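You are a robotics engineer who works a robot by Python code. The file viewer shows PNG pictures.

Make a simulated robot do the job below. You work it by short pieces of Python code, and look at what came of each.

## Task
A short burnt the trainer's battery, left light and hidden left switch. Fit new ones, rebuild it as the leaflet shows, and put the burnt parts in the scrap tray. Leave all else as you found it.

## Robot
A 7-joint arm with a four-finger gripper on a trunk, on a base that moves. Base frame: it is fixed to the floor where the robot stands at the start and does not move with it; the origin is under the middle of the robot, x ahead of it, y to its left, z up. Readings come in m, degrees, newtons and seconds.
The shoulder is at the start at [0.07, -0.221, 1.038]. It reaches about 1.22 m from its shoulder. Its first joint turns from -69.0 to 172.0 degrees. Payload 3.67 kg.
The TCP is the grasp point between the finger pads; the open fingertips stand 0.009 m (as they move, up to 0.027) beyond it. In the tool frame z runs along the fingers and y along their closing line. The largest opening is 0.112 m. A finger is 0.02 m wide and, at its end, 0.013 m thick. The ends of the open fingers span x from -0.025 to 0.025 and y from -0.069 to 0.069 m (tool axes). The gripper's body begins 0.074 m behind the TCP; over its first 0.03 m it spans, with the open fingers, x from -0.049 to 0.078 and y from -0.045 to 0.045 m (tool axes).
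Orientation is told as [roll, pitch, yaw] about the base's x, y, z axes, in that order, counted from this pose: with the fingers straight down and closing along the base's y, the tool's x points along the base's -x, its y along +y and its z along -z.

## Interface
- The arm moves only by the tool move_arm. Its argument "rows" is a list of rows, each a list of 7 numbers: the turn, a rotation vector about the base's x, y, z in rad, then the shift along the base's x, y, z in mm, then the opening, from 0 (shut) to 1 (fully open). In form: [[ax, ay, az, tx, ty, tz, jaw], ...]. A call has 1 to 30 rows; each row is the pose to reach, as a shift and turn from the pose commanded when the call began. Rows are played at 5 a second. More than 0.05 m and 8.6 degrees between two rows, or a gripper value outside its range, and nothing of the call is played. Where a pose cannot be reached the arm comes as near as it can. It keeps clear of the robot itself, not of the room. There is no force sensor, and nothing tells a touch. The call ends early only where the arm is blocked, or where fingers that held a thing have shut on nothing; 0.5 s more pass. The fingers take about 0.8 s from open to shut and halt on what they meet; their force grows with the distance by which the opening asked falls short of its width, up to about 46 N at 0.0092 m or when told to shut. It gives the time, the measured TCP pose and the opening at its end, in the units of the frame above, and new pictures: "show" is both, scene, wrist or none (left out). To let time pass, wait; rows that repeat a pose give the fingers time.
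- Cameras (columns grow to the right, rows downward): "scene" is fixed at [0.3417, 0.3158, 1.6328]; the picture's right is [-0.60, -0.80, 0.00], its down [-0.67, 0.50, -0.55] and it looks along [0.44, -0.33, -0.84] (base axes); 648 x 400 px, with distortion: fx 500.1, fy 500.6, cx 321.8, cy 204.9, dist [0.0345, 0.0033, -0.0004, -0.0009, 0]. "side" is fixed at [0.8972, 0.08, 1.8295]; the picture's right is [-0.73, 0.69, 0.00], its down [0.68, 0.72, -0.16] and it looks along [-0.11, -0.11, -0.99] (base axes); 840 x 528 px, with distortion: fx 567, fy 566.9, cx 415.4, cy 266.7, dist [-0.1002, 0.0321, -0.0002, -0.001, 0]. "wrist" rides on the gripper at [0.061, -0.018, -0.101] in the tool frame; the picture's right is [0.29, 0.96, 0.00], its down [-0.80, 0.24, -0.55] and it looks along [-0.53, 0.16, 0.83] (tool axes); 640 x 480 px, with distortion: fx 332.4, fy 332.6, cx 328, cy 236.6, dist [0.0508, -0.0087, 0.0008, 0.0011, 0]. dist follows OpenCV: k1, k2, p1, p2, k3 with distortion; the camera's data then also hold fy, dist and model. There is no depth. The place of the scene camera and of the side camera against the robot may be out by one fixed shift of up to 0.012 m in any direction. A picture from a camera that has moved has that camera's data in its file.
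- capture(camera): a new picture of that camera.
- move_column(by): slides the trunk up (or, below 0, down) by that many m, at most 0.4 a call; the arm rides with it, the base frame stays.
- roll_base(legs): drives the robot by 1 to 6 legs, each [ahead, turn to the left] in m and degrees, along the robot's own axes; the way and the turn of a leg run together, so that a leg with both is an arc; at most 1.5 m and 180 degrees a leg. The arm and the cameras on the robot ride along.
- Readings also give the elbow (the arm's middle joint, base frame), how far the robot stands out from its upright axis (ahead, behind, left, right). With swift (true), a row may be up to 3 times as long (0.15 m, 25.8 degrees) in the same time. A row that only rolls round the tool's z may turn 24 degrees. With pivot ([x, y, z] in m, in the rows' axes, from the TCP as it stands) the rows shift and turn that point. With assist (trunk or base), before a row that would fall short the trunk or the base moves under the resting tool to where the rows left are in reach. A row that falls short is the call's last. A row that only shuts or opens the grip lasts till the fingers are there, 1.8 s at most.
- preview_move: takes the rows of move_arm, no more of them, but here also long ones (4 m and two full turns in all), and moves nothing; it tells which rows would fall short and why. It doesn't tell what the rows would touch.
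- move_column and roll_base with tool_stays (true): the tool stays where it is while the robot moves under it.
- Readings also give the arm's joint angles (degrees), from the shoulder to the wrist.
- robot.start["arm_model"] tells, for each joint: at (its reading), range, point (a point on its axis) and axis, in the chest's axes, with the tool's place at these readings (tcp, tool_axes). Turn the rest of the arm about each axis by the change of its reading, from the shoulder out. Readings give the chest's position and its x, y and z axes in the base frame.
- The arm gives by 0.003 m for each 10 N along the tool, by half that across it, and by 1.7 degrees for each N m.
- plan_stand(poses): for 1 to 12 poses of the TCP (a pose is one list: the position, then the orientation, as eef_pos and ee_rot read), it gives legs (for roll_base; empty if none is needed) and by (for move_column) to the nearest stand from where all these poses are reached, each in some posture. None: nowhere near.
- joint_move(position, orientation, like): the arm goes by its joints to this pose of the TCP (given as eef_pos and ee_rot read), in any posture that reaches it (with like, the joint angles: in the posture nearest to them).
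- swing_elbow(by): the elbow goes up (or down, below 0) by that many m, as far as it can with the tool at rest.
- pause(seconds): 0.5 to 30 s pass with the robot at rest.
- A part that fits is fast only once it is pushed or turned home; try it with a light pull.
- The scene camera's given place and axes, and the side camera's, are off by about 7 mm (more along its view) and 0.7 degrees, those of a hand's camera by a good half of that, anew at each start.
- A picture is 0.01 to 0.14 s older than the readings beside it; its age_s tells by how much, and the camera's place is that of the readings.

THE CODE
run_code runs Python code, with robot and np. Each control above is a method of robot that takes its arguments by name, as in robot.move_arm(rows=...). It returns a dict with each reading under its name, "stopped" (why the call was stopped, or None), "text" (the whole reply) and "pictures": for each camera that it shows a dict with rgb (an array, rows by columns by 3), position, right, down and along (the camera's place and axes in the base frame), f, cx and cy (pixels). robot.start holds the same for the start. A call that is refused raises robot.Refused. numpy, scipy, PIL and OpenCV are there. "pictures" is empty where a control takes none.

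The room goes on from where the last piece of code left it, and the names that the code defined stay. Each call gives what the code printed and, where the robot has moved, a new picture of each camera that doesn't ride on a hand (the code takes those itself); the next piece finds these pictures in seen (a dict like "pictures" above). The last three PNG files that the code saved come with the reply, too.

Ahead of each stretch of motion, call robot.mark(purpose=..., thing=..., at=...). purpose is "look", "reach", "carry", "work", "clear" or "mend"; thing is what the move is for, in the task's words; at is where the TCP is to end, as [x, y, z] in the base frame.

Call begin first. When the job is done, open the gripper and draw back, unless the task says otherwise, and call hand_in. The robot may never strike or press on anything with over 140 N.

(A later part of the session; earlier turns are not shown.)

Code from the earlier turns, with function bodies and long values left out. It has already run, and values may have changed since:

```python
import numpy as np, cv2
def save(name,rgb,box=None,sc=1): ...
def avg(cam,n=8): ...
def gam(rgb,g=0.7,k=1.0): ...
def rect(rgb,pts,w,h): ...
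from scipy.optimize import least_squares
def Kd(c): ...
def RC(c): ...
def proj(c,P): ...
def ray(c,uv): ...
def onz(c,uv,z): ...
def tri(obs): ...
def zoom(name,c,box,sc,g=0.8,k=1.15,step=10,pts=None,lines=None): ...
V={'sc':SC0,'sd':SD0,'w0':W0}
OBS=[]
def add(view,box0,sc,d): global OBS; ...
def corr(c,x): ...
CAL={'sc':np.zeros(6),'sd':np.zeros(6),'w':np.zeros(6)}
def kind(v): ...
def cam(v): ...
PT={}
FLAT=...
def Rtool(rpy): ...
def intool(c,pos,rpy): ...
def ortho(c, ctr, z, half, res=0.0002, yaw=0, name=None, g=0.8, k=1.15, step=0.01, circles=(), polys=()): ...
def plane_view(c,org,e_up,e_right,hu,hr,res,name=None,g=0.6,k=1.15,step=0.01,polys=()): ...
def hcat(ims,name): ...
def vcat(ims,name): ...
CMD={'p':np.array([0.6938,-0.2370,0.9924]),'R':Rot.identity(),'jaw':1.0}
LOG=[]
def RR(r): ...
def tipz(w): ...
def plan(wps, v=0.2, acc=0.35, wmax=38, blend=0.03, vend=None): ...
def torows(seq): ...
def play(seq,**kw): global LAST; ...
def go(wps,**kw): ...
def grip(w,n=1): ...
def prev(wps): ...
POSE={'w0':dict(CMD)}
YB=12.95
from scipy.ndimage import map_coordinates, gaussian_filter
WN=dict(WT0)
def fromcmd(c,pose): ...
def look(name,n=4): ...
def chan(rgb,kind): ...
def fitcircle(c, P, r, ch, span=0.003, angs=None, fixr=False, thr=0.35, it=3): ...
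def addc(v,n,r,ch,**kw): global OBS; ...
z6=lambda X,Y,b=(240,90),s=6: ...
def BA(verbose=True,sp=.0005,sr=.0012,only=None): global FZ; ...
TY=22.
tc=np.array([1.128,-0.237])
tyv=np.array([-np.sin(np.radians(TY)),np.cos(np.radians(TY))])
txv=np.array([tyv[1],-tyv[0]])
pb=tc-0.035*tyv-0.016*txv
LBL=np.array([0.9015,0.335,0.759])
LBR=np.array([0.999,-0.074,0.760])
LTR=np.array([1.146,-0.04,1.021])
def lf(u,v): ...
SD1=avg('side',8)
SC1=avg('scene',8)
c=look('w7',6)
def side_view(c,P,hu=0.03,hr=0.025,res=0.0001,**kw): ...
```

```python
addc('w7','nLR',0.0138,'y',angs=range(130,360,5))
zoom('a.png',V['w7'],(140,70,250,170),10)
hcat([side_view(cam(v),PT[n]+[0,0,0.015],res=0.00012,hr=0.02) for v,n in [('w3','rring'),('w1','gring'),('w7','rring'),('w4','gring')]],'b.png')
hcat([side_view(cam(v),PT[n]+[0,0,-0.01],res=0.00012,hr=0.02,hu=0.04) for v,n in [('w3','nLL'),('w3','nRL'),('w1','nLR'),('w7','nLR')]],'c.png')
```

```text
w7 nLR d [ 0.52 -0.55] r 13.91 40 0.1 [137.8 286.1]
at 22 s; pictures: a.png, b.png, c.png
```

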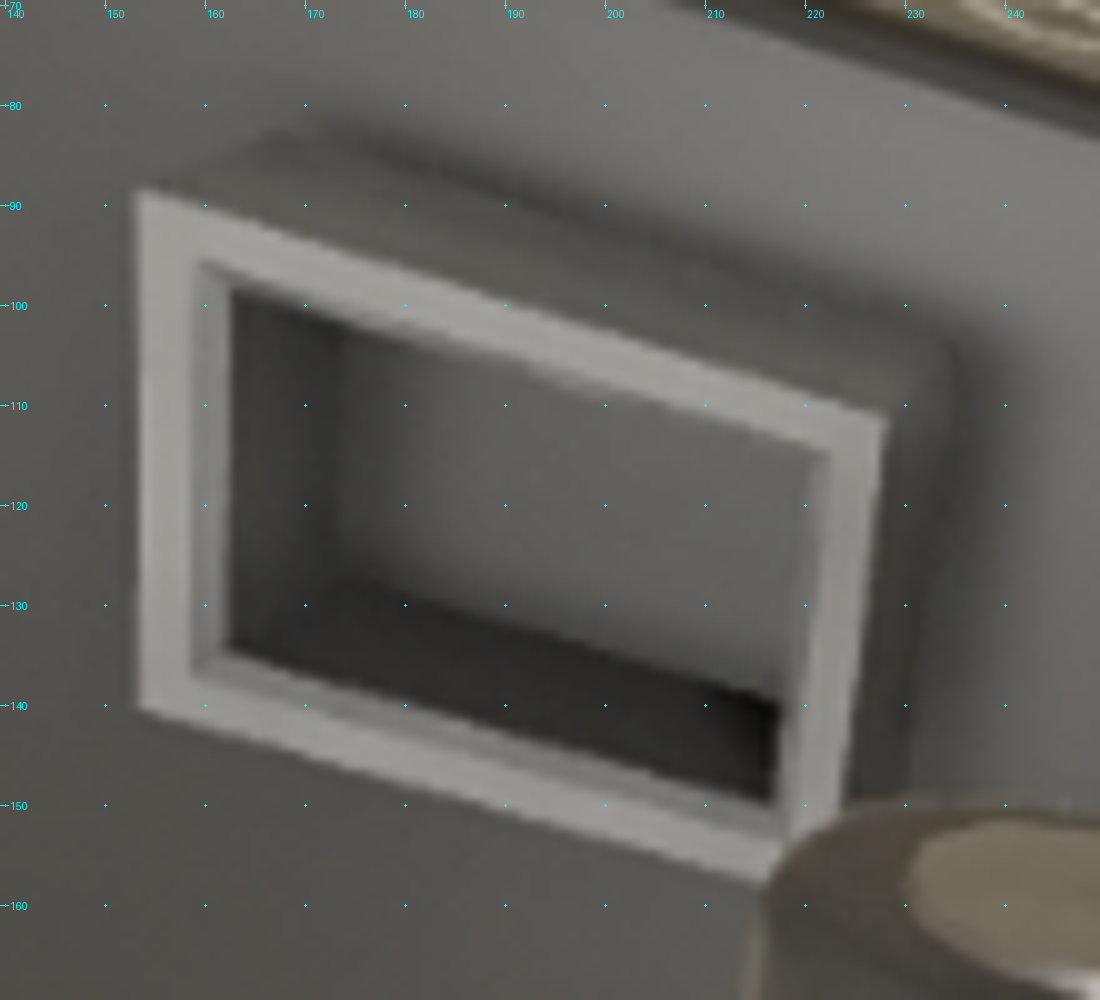

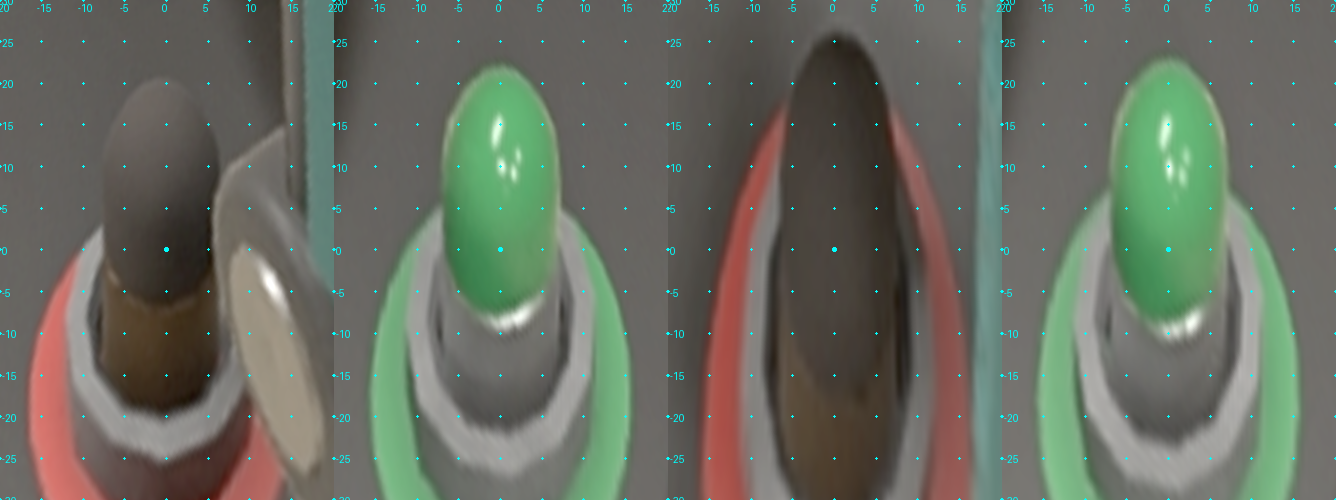

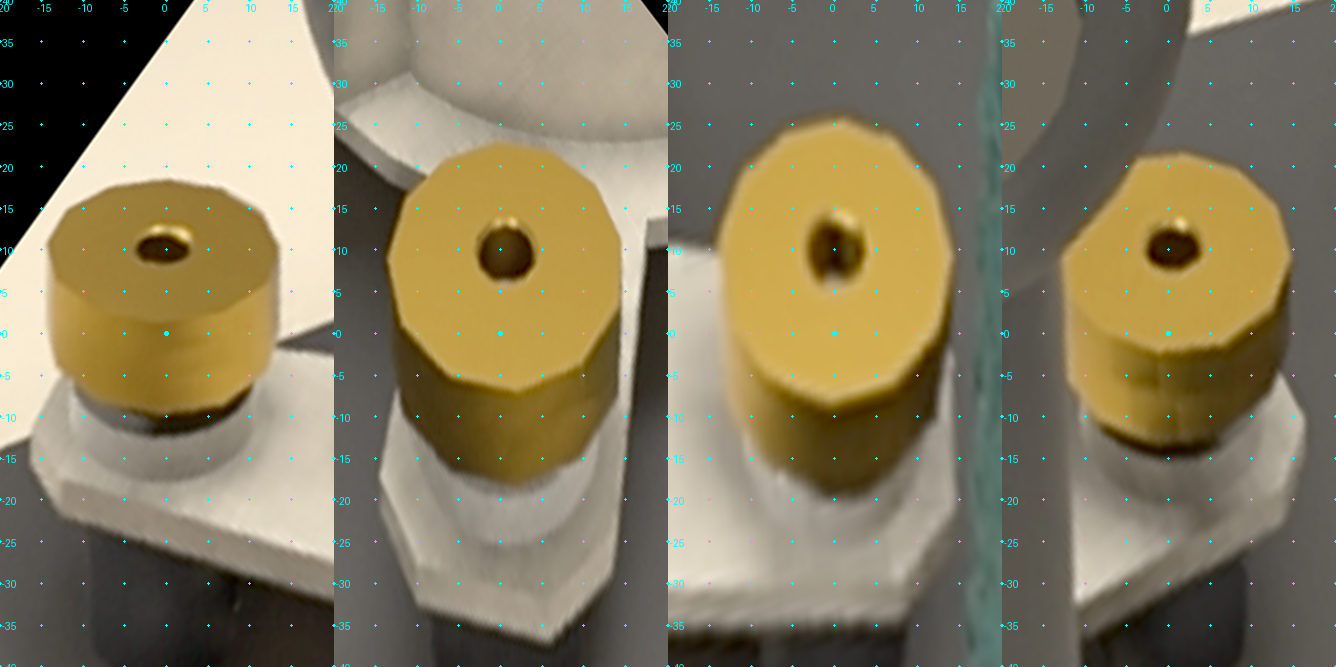

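```python
add('w7',(140,70),10,dict(bs1=(133,186),bs2=(889,419),bs4=(138,709)))
OBS=[o for o in OBS if o[1] not in('bi1','bi2','bi3')]
FLAT.append(['bs1','bs2','bs3','bs4'])
go([((0.6775,0.1639,0.8195),YB,0.028)],v=0.1,acc=0.25)
c=look('w8',3)
grip(0.003)
c2=look('w9',3)
hcat([zoom(None,c,(260,100,420,280),4.5),zoom(None,c2,(260,100,420,280),4.5)],'a.png')
```

```text
t=23.0 rows=5 cmd=[0.6775 0.1639 0.8195] rpy=[ 0.   0.  12.9] err_mm=[0.  0.4 0.8] err_deg=[ 0.   -0.   -0.15] open=0.0281 j=[137.3, -15.1, 30.7, 96.8, -16.3, -40.6, 32.1] stopped=None
w8 cam reading - cmd [-0.59 -0.79  0.8 ] [-0.06 -0.09 -0.16]
t=24.3 rows=1 cmd=[0.6775 0.1639 0.8195] rpy=[ 0.   0.  12.9] err_mm=[-0.1  0.1  0.4] err_deg=[-0.19 -0.04 -0.15] open=0.0087 j=[137.4, -15.1, 30.7, 96.8, -16.3, -40.6, 32.1] stopped=None
w9 cam reading - cmd [-0.59 -0.99  0.6 ] [-0.12 -0.03 -0.16]
at 24 s; pictures: scene, side, a.png
```

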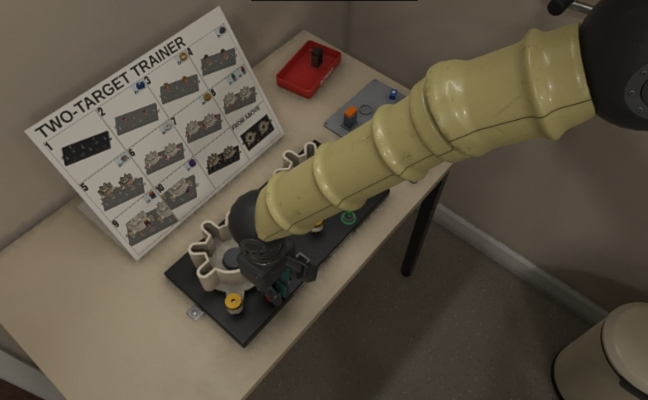

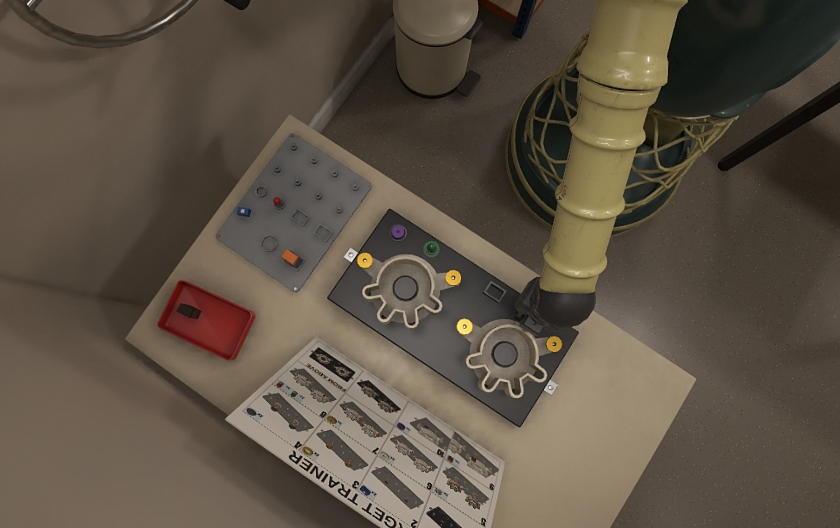

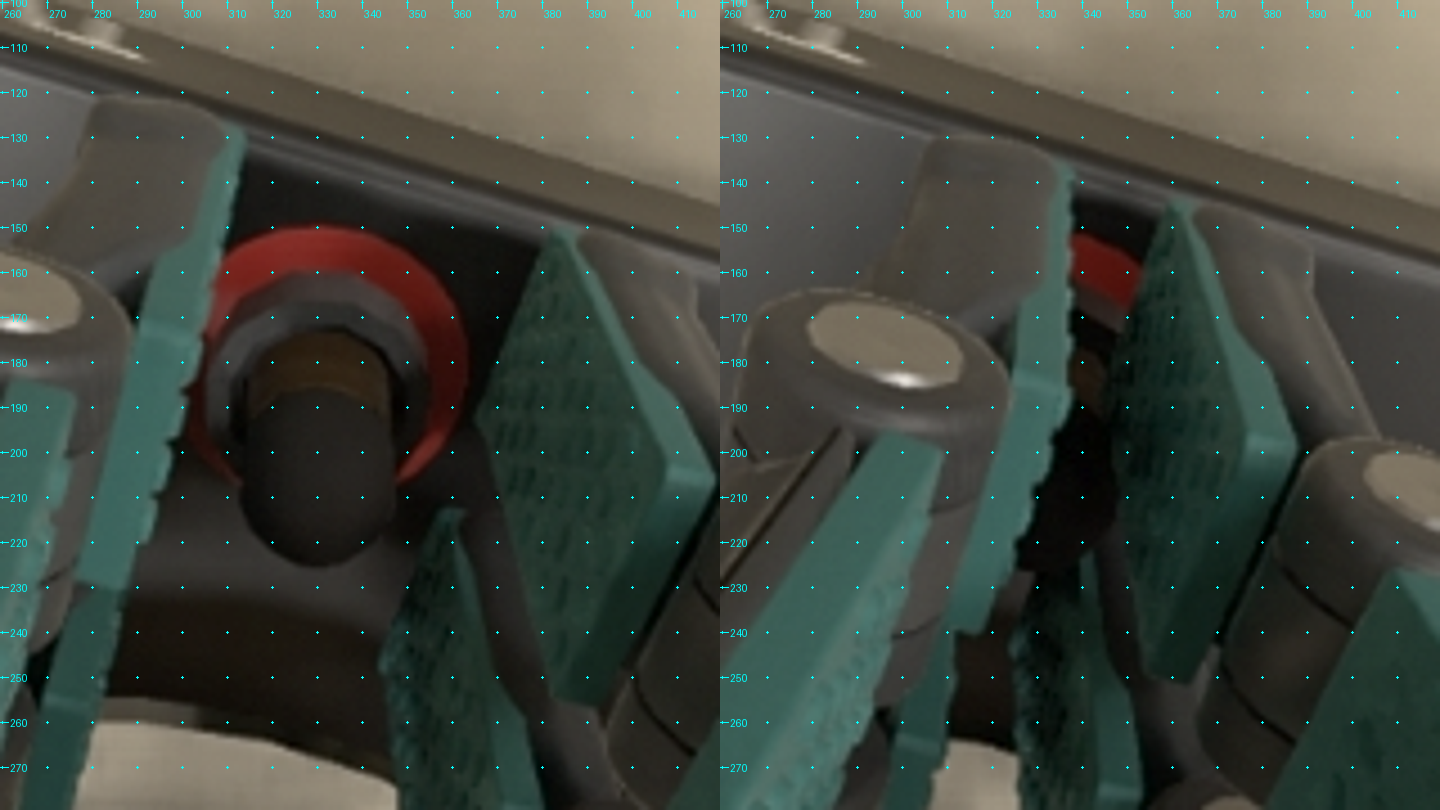

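```python
GL=dict(CMD)
robot.mark(purpose='work',thing='burnt left light',at=[0.6775,0.1639,0.875])
play([(GL['p']+[0,0,dz],CMD['R'],CMD['jaw']) for dz in (.002,.005,.009,.014,.024,.038,.05,.0555)])
c=look('w10',6)
zoom('a.png',c,(250,60,450,260),6,g=0.6)
```

```text
t=26.7 rows=8 cmd=[0.6775 0.1639 0.875 ] rpy=[ 0.   0.  12.9] err_mm=[ 0.9 -1.7  1.4] err_deg=[-0.19 -0.04 -0.05] open=0.0087 j=[141.3, -13.3, 32.4, 96.4, -15.1, -45.3, 31.2] stopped=None
w10 cam reading - cmd [-0.49 -0.89  1.4 ] [-0.05 -0.01 -0.18]
at 27 s; pictures: scene, side, a.png
```

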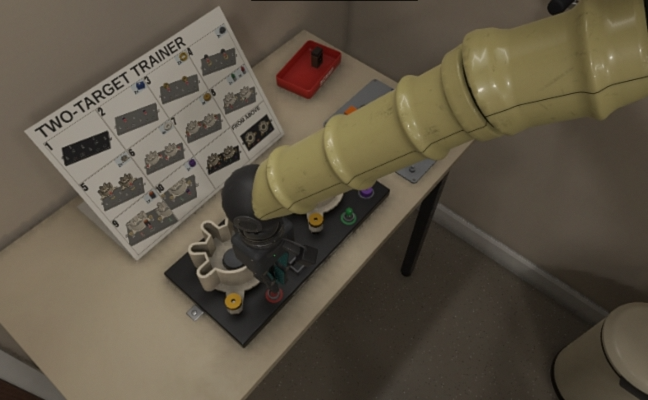

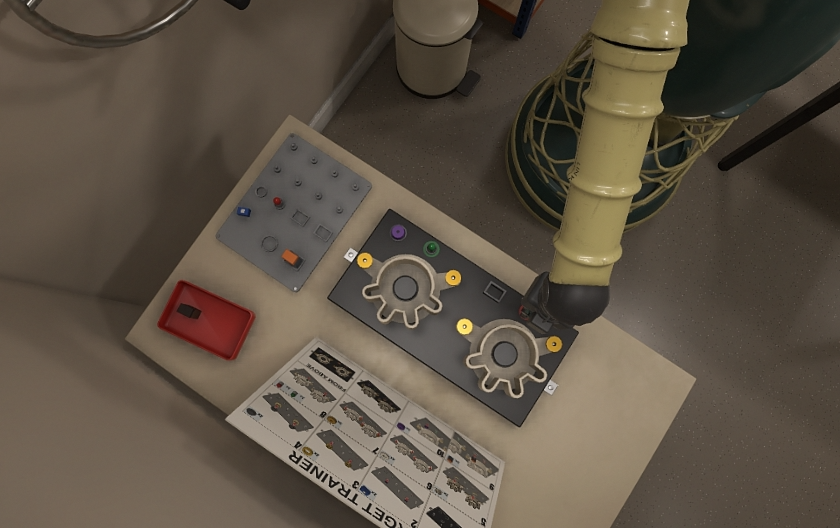

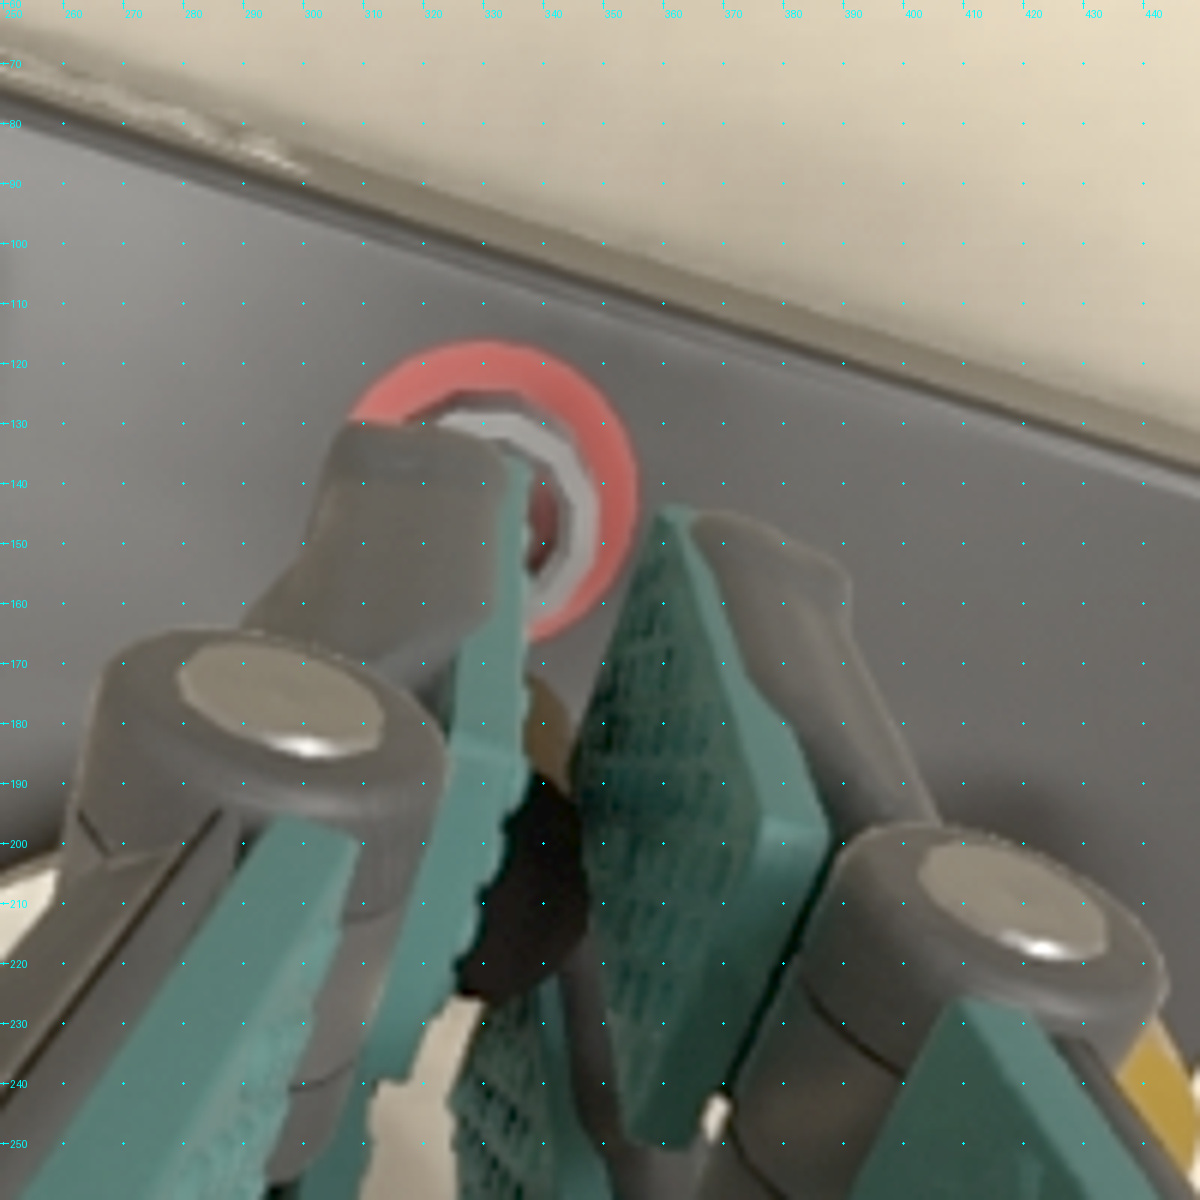

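```python
pl=tc+0.012*tyv-0.012*txv
robot.mark(purpose='carry',thing='burnt left light to the scrap tray',at=[*pl,0.803])
go([((0.6775,0.1639,0.93),YB,None),((0.76,0.075,0.945),[0,-3,YB],None),((1.06,-0.215,0.92),[0,-16,TY],None),((*pl,0.865),[0,-17.5,TY],None),((*pl,0.803),[0,-15,TY],None)],v=0.22,blend=0.04)
robot.mark(purpose='clear',thing='burnt left light',at=[pl[0]-0.016,pl[1]-0.006,0.868])
grip(0.026)
go([((pl[0]-0.016,pl[1]-0.006,0.868),[0,-17,TY],None)],v=0.15)
c=look('w11',3)
zoom('a.png',c,(150,0,600,300),3,g=0.7,step=20)
for cm,r in LOG: print([ (k,v) for k,v in r.items() if 'allow' in k], r['joint angles'])
```

```text
t=31.3 rows=20 cmd=[ 1.1124 -0.2304  0.803 ] rpy=[  0. -15.  22.] err_mm=[0.4 1.  0.7] err_deg=[-0.05 -0.13 -0.23] open=0.0087 j=[100.5, 7.8, 27.2, 27.2, -24.2, -61.9, -18.5] stopped=None
t=31.9 rows=1 cmd=[ 1.1124 -0.2304  0.803 ] rpy=[  0. -15.  22.] err_mm=[1.  0.2 1.5] err_deg=[ 0.04 -0.09 -0.2 ] open=0.0266 j=[100.3, 7.8, 27.2, 27.0, -24.2, -62.0, -18.6] stopped=None
t=34.2 rows=5 cmd=[ 1.0964 -0.2364  0.868 ] rpy=[ -0. -17.  22.] err_mm=[-1.1  0.3  0.2] err_deg=[ 0.09  0.04 -0.17] open=0.0266 j=[109.2, 10.8, 26.0, 38.8, -24.3, -58.4, -16.3] stopped=None
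w11 cam reading - cmd [-2.46  0.27  0.75] [ 0.   -0.07 -0.24]
[("joints allow a turn about the tool's z of", [10.0, -230.0])] [145.1, -12.0, 25.0, 98.5, -7.1, -45.3, 19.4]
[("joints allow a turn about the tool's z of", [0.0, -230.0])] [140.2, -14.2, 23.4, 99.1, -7.4, -39.4, 19.8]
[("joints allow a turn about the tool's z of", [0.0, -230.0])] [140.2, -14.2, 23.4, 99.1, -7.4, -39.4, 19.8]
[("joints allow a turn about the tool's z of", [10.0, -230.0])] [146.8, -11.7, 25.4, 97.9, -6.4, -47.5, 19.0]
[("joints allow a turn about the tool's z of", [200.0, -150.0])] [102.6, 8.7, 21.0, 23.1, -14.9, -63.8, -24.4]
[("joints allow a turn about the tool's z of", [200.0, -150.0])] [98.3, 8.0, 20.8, 19.8, -14.6, -63.8, -25.0]
[("joints allow a turn about the tool's z of", [200.0, -150.0])] [98.3, 8.0, 20.8, 19.8, -14.6, -63.8, -25.1]
[("joints allow a turn about the tool's z of", [210.0, -160.0])] [108.2, 11.0, 19.6, 34.1, -15.0, -58.9, -23.3]
[("joints allow a turn about the tool's z of", [80.0, -210.0])] [142.6, -2.7, 19.4, 90.7, -13.7, -29.6, 3.7]
[("joints allow a turn about the tool's z of", [0.0, -240.0])] [140.3, -13.4, 32.3, 96.5, -16.0, -44.2, 31.9]
[("joints allow a turn about the tool's z of", [0.0, -240.0])] [137.3, -15.1, 30.7, 96.8, -16.3, -40.6, 32.1]
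[("joints allow a turn about the tool's z of", [0.0, -240.0])] [137.4, -15.1, 30.7, 96.8, -16.3, -40.6, 32.1]
[("joints allow a turn about the tool's z of", [10.0, -240.0])] [141.3, -13.3, 32.4, 96.4, -15.1, -45.3, 31.2]
[("joints allow a turn about the tool's z of", [200.0, -160.0])] [100.5, 7.8, 27.2, 27.2, -24.2, -61.9, -18.5]
[("joints allow a turn about the tool's z of", [200.0, -160.0])] [100.3, 7.8, 27.2, 27.0, -24.2, -62.0, -18.6]
[("joints allow a turn about the tool's z of", [200.0, -160.0])] [109.2, 10.8, 26.0, 38.8, -24.3, -58.4, -16.3]
at 34 s; pictures: scene, side, a.png
```

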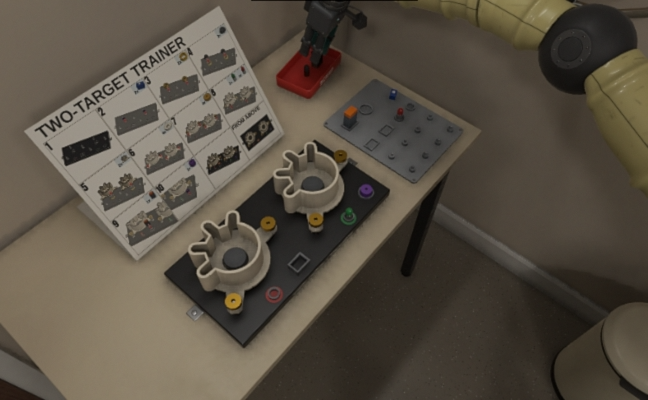

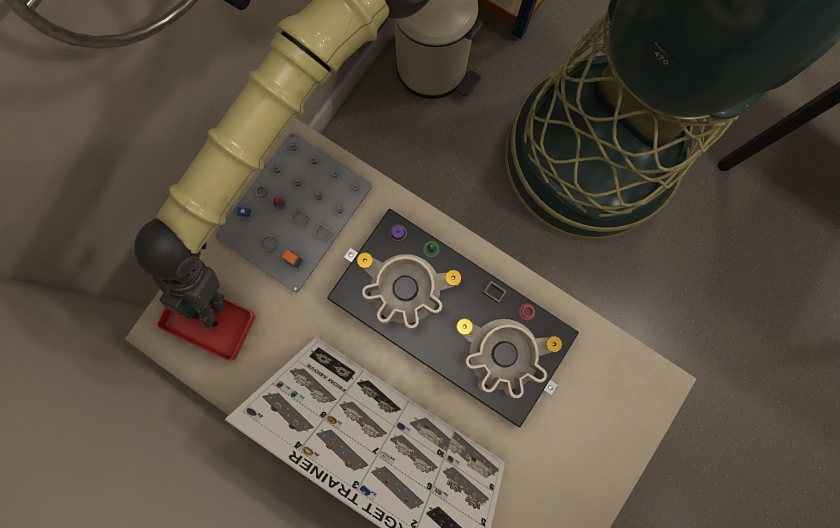

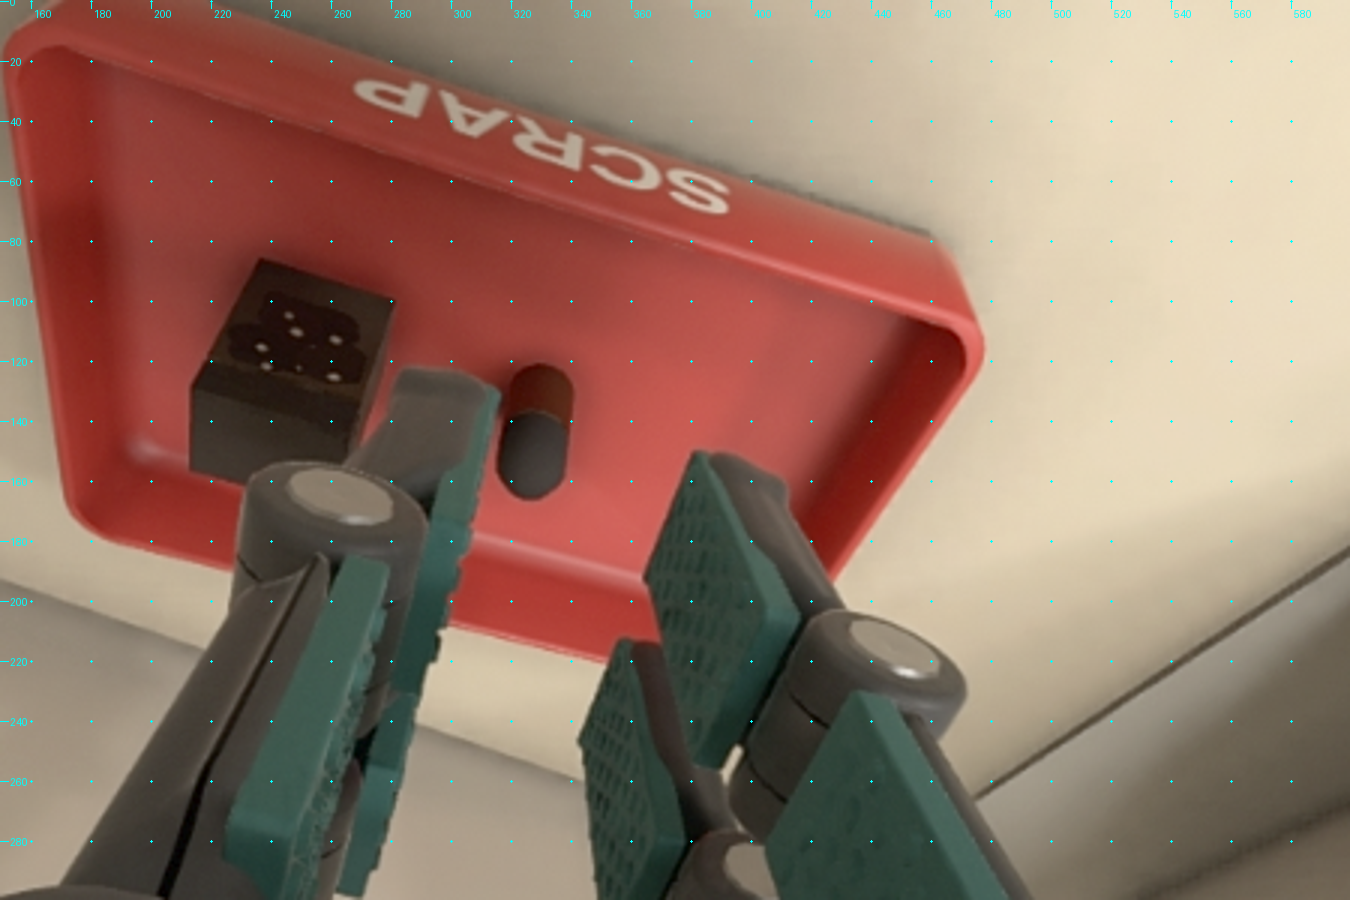

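```python
SD2=avg('side',8); SC2=avg('scene',8)
addc('w10','rring',0.0156,'r',angs=range(20,230,5))
BA(only=['nLL','nLR','nRL','rring','gring','bs1','bs2','capL','p03','p13'])
exb=np.array([np.cos(np.radians(YB)),np.sin(np.radians(YB)),0]); eyb=np.array([-exb[1],exb[0],0]); ez=np.array([0,0,1.])
pawL=PT['capL'].copy(); pawR=pawL+(PT['nRR']+PT['nRL']-PT['nLL']-PT['nLR'])/2
for v,ctr,angs in [('sd',pawL,range(110,295,5)),('sc',pawL,range(110,295,5)),('w7',pawL,range(120,200,5)),('w4',pawR,range(110,200,5)),('sc',pawR,range(110,295,5))]:
  for z in (0.849,0.853):
    P=ctr.copy();P[2]=z
    P1,r1,k,e=fitcircle(cam(v),P,0.0495,'l',span=0.003,angs=angs,fixr=(v[0]=='w'))
    print(v,z,np.round((P1-P)@np.c_[exb,eyb]*1000,2),round(r1*1000,2),k,e)
for n in('nLR','nLL'):
    p=(PT[n][0],PT[n][1],0.843)
    prev([((0.85,0,0.95),-60)]+[(p,y) for y in (-120,-90,-45,0,45,90,135,180,200,220,240)])
```

```text
w10 rring d [-0.23 -0.55] r 15.53 35 0.04 [329.9 143.4]
cost 37.86757449395035 152 FZ [0.3161 0.3834 0.4442]
sc [3.4652 1.4166 0.4408] [ 0.0288 -0.2635  0.2893] +- [2.6958 2.5308 2.1437]
sd [ 4.6488 -2.0447 -5.7407] [-0.3044 -0.2233  0.2606] +- [3.6991 3.6105 2.0733]
w [-1.3265 -0.2339 -2.821 ] [ 0.2134  0.065  -0.0322] +- [0.345  0.6822 1.1317]
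w0 [-0.04  0.18 -0.04] [0.028 0.018 0.023]; w1 [-0.67 -0.9   0.14] [-0.056  0.013  0.032]; w10 [0.09 0.18 0.06] [ 0.012 -0.007 -0.002]; w2 [ 0.53  0.24 -0.14] [ 0.016  0.006 -0.053]; w4 [-0.11  0.06  0.24] [ 0.007 -0.011 -0.002]; w7 [ 0.12  0.14 -0.3 ] [-0.    -0.018  0.003]; 
bs1 [0.689  0.0747 0.797 ] [0.5 0.4 1.6] w4:[-0.3 -0.1] w1:[ 0.  -0.3] w7:[0.2 0.2]
bs2 [0.6813 0.1085 0.7968] [0.5 0.4 1.6] w4:[0.1 0. ] w1:[0.2 0.1] w7:[-0.2 -0. ]
capL [0.7665 0.1872 0.8133] [0.8 0.7 1.9] sd:[-0.  -0.1] sc:[-0.1  0. ]
gring [ 0.726  -0.0455  0.7809] [0.6 0.6 1.4] sd:[-0.   0.5] sc:[-0.1  0.2] w1:[-0.  0.] w0:[-0.3 -0.2] w4:[ 0.  -0.1]
nLL [0.6914 0.2342 0.8259] [0.5 0.6 1.4] sd:[-0.1  0.1] sc:[0.2 0. ] w1:[ 0.1 -0.4] w4:[ 0.3 -0. ] w2:[-0.2  0.4]
nLR [0.7861 0.1017 0.826 ] [0.7 0.4 1.4] sd:[-0.   0.1] sc:[0.1 0. ] w1:[0.  0.1] w7:[ 0.  -0.1]
nRL [0.7402 0.0248 0.8261] [0.6 0.4 1.4] sd:[-0.1  0.1] sc:[-0.  -0.1] w0:[-0.1 -0.1] w1:[-0.2 -0. ] w4:[0.1 0.1] w2:[ 0.1 -0. ]
p03 [ 0.7474 -0.2376  0.7769] [0.9 0.7 1.6] sd:[0.  0.1] w0:[-0.1 -0. ]
p13 [ 0.8007 -0.2255  0.777 ] [1.  0.7 1.6] sd:[-0.2  0.1] w0:[ 0.1 -0.2]
rring [0.6774 0.1639 0.7808] [0.5 0.5 1.4] sd:[-0.1  0.4] sc:[0.1 0.2] w1:[-0.1 -0.1] w4:[-0.2  0.2] w2:[ 0.  -0.2] w7:[ 0.1 -0.1] w10:[0.  0.1]
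sd 0.849 [-0.09  2.05] 51.45 29 0.00015119202903181306
sd 0.853 [0.33 1.52] 51.25 29 0.00014822555136129179
sc 0.849 [ 3.45 -1.52] 51.21 35 0.000131366786554038
sc 0.853 [ 1.44 -0.4 ] 50.95 35 0.00013199352309145596
w7 0.849 [-1.69 -2.47] 49.5 3 0.00013763921951230607
w7 0.853 [1.58 1.01] 49.5 14 0.0001151200241239908
w4 0.849 [ 2.63 -2.82] 49.5 17 0.0001823105279222595
w4 0.853 [ 0.44 -0.41] 49.5 15 0.00010139732077008717
sc 0.849 [ 4.13 -3.66] 52.17 35 0.00015987430674598013
sc 0.853 [ 2.11 -1.44] 51.9 35 0.00015970608079495657
every row is in reach
would fall short: row 11, 12 (row 11: the arm would meet the robot's body; short by 0.0 m and 23.0 degrees; another posture of the arm reaches the last pose; with assist the robot looks for a place from which the rows are in reach)
at 34 s; pictures: scene, side
```

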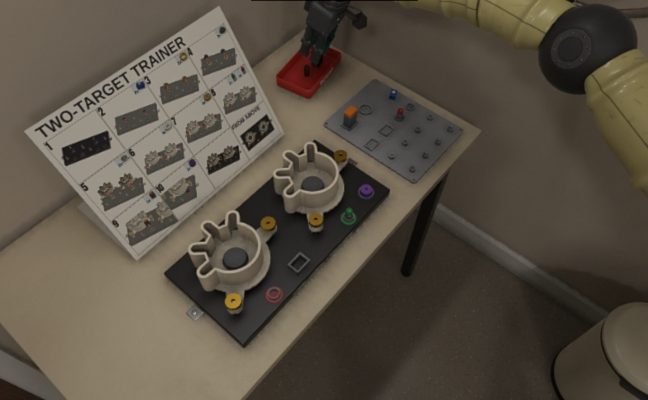

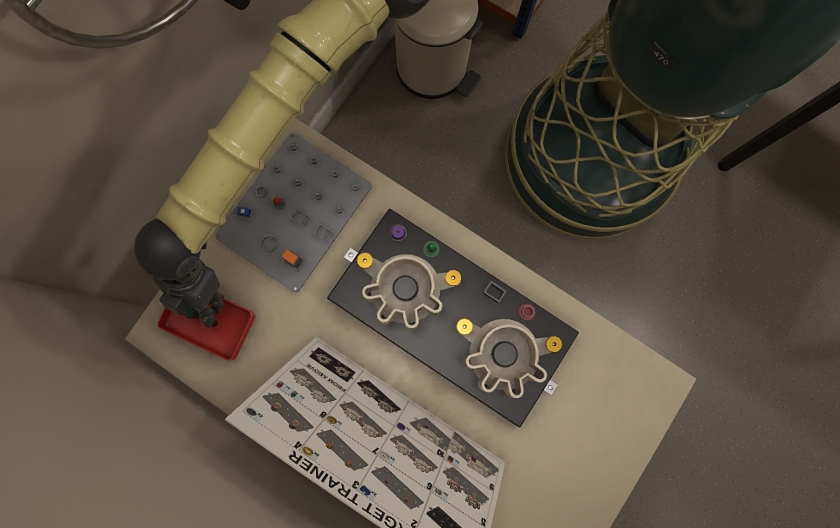

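```python
def phase(c,P,r=0.0138,angs=range(0,360,2),ch='y'):
    I=gaussian_filter(chan(c['rgb'],ch),0.5); a=np.radians(np.array(angs)); U=np.c_[np.cos(a),np.sin(a),0*a]
    s=np.linspace(-.0015,.0015,61); Q=np.array(P)+U[:,None]*(r+s)[None,:,None]
    uv=proj(c,Q.reshape(-1,3)); val=map_coordinates(I,[uv[:,1],uv[:,0]],order=3,mode='nearest').reshape(len(a),-1)
    g=-np.gradient(val,axis=1); j=g.argmax(1); m=g.max(1); ok=(m>.35*np.percentile(m,80))&(j>0)&(j<60)
    E=Q[np.arange(len(a)),j][ok,:2]; best=None
    for ph in range(0,30,5):
        def f(x):
            d=E-x[:2]; th=(np.degrees(np.arctan2(d[:,1],d[:,0]))-x[3])%30-15
            return np.hypot(*d.T)*np.cos(np.radians(th))-x[2]
        o=least_squares(f,[P[0],P[1],r*.985,ph],loss='cauchy',f_scale=.0002,x_scale=[.001,.001,.001,5])
        if best is None or o.cost<best.cost: best=o
    return best.x[:2],best.x[2],best.x[3]%30,ok.sum()
for v,n,an in [('w1','nLR',range(0,360,2)),('w7','nLR',range(130,360,2)),('w2','nLL',range(0,360,2)),('w1','nLL',range(-60,190,2)),('w2','nRL',range(0,360,2))]:
    print(v,n,phase(cam(v),PT[n],angs=an))
hcat([ortho(cam(v),pawR,0.854,(0.085,0.085),0.00025,YB,circles=[(0,0,.05),(0,0,.046)]) for v in('w1','w4')],'a.png')
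hcat([ortho(cam(v),pawL,0.854,(0.085,0.085),0.00025,YB,circles=[(0,0,.05),(0,0,.046)]) for v in('w7','sd')],'b.png')
for n in('nLR','nLL'): d=(PT[n]-pawL)[:2]; print(np.linalg.norm(d),np.degrees(np.arctan2(d[1],d[0])))
```

```text
w1 nLR (array([0.786 , 0.1017]), np.float64(0.013720199933170084), np.float64(13.125292591696867), np.int64(171))
w7 nLR (array([0.7862, 0.1017]), np.float64(0.01372722029181946), np.float64(14.17628277167336), np.int64(101))
w2 nLL (array([0.6917, 0.2344]), np.float64(0.013360542565443511), np.float64(13.751675470139684), np.int64(125))
w1 nLL (array([0.6915, 0.2339]), np.float64(0.013523615998298169), np.float64(16.521112585128467), np.int64(119))
w2 nRL (array([0.7402, 0.0248]), np.float64(0.013534147842134019), np.float64(13.113588657583774), np.int64(180))
0.08773317569173272 -77.06680239754796
0.0886046414410742 147.90761149198684
at 34 s; pictures: a.png, b.png
```

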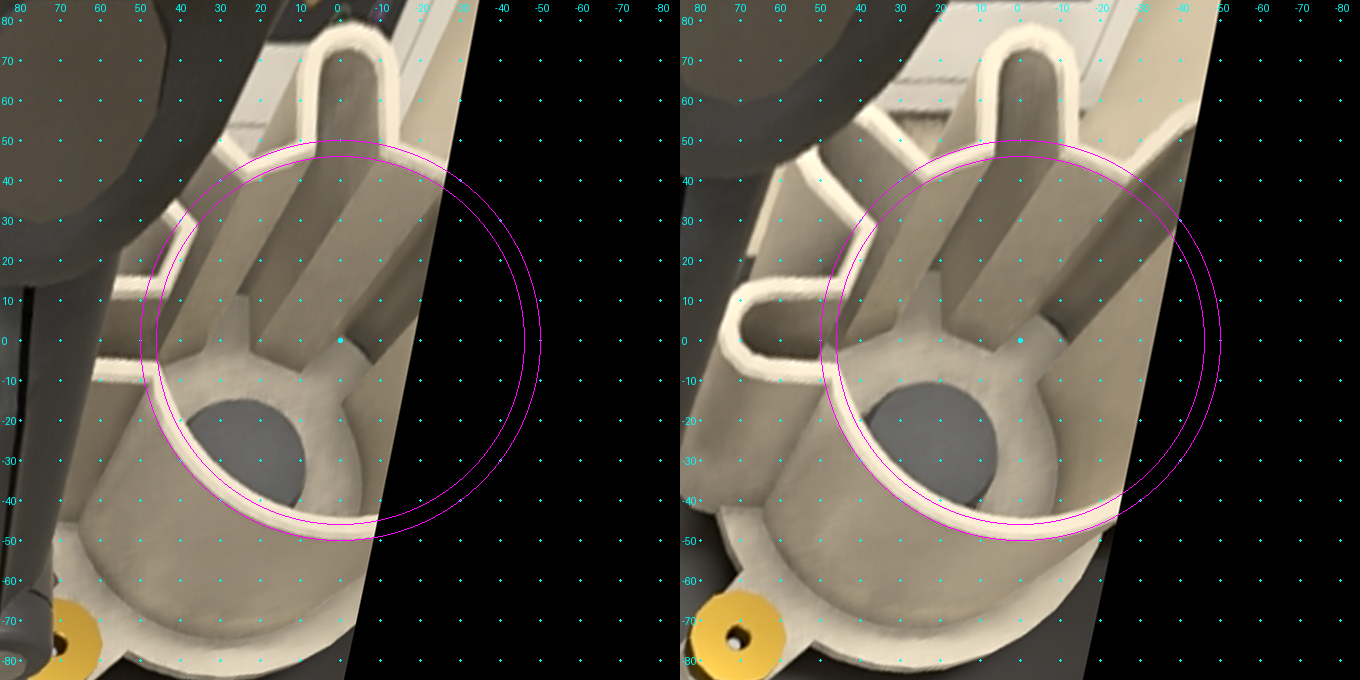

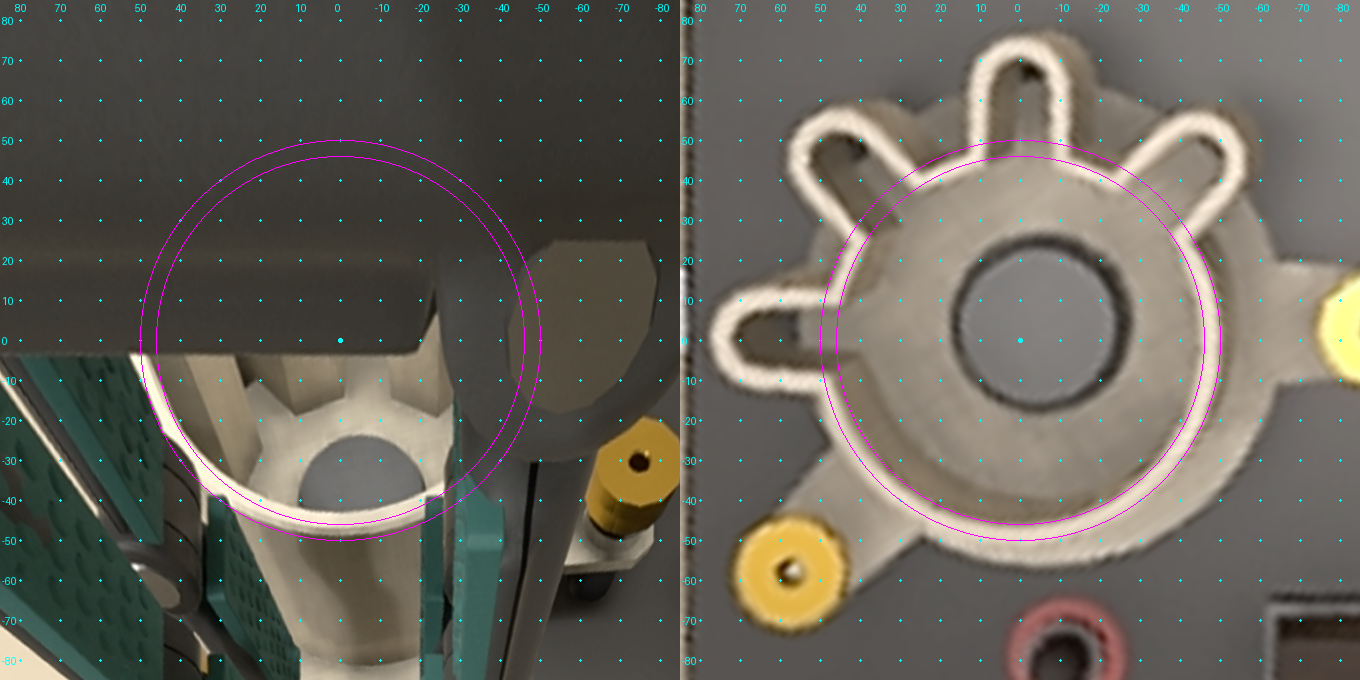

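```python
def toolcam(v):
    q=corr(WN,CAL['w']); q['rgb']=V[v]['rgb']; return q
plane_view(toolcam('w11'),(0.025,0,-0.02),(0,0,-1),(0,1,0),0.06,0.06,0.0001,'a.png',step=0.005)
p=POSE['w6']; e=p['R'].as_euler('xyz',degrees=True)
q=cam('sd'); q['rgb']=SD1['rgb']; q2=cam('sc'); q2['rgb']=SC1['rgb']
hcat([plane_view(intool(q,p['p'],e),(-0.025,0,-0.04),(0,0,-1),(0,1,0),0.08,0.09,0.00025),plane_view(intool(q2,p['p'],e),(0,0.055,-0.04),(0,0,-1),(1,0,0),0.08,0.06,0.00025)],'b.png')
```

```text
at 34 s; pictures: a.png, b.png
```

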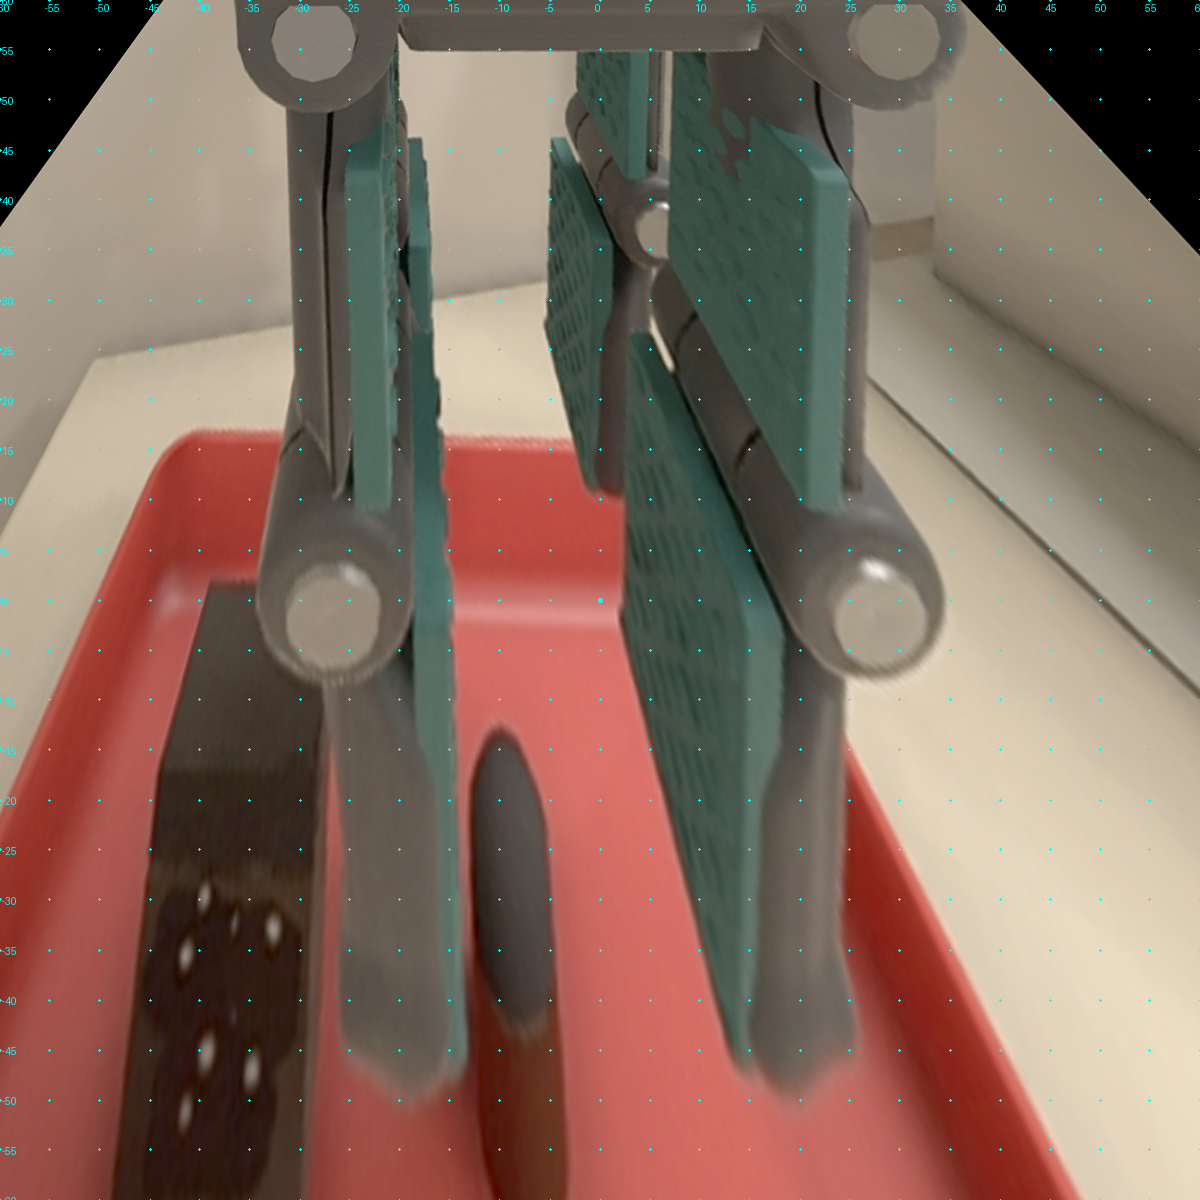

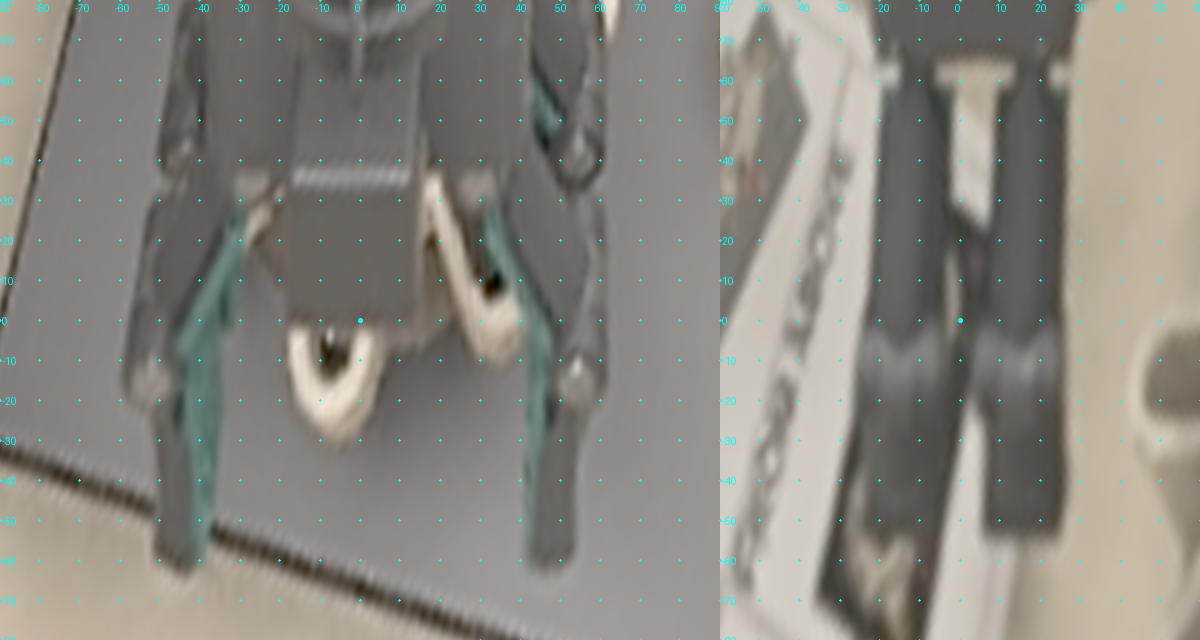

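```python
pawL=(PT['nLR']+0.088*eyb+PT['nLL']-0.088*(-exb+eyb)/2**.5)/2; pawL[2]=0; print(pawL)
def B(x,y,z): return pawL+x*exb+y*eyb+z*ez
for (x,y,z,yaw) in [(-0.125,0.15,0.787,13),(-0.125,0.21,0.787,13),(-0.075,0.21,0.787,13),(-0.125,0.21,0.787,103),(-0.125,0.21,0.787,-32),(0.04,0.235,0.83,13),(0.04,0.235,0.92,58),(0.006,0.2,0.83,-32)]:
    print((x,y,yaw),B(x,y,z),end=' ')
    prev([(B(0,-0.09,0.93),13),(B(x,y,0.93),yaw),(B(x,y,z),yaw)])
q=cam('sd'); q['rgb']=SD2['rgb']
ortho(q,pawL,0.758,(0.22,0.37),0.0005,YB,'a.png',step=0.05)
```

```text
[0.7662 0.1875 0.    ]
(-0.125, 0.15, 13) [0.6108 0.3057 0.787 ] every row is in reach
(-0.125, 0.21, 13) [0.5973 0.3641 0.787 ] every row is in reach
(-0.075, 0.21, 13) [0.646  0.3753 0.787 ] every row is in reach
(-0.125, 0.21, 103) [0.5973 0.3641 0.787 ] every row is in reach
(-0.125, 0.21, -32) [0.5973 0.3641 0.787 ] every row is in reach
(0.04, 0.235, 13) [0.7525 0.4255 0.83  ] every row is in reach
(0.04, 0.235, 58) [0.7525 0.4255 0.92  ] every row is in reach
(0.006, 0.2, -32) [0.7272 0.3837 0.83  ] every row is in reach
at 34 s; pictures: scene, side, a.png
```

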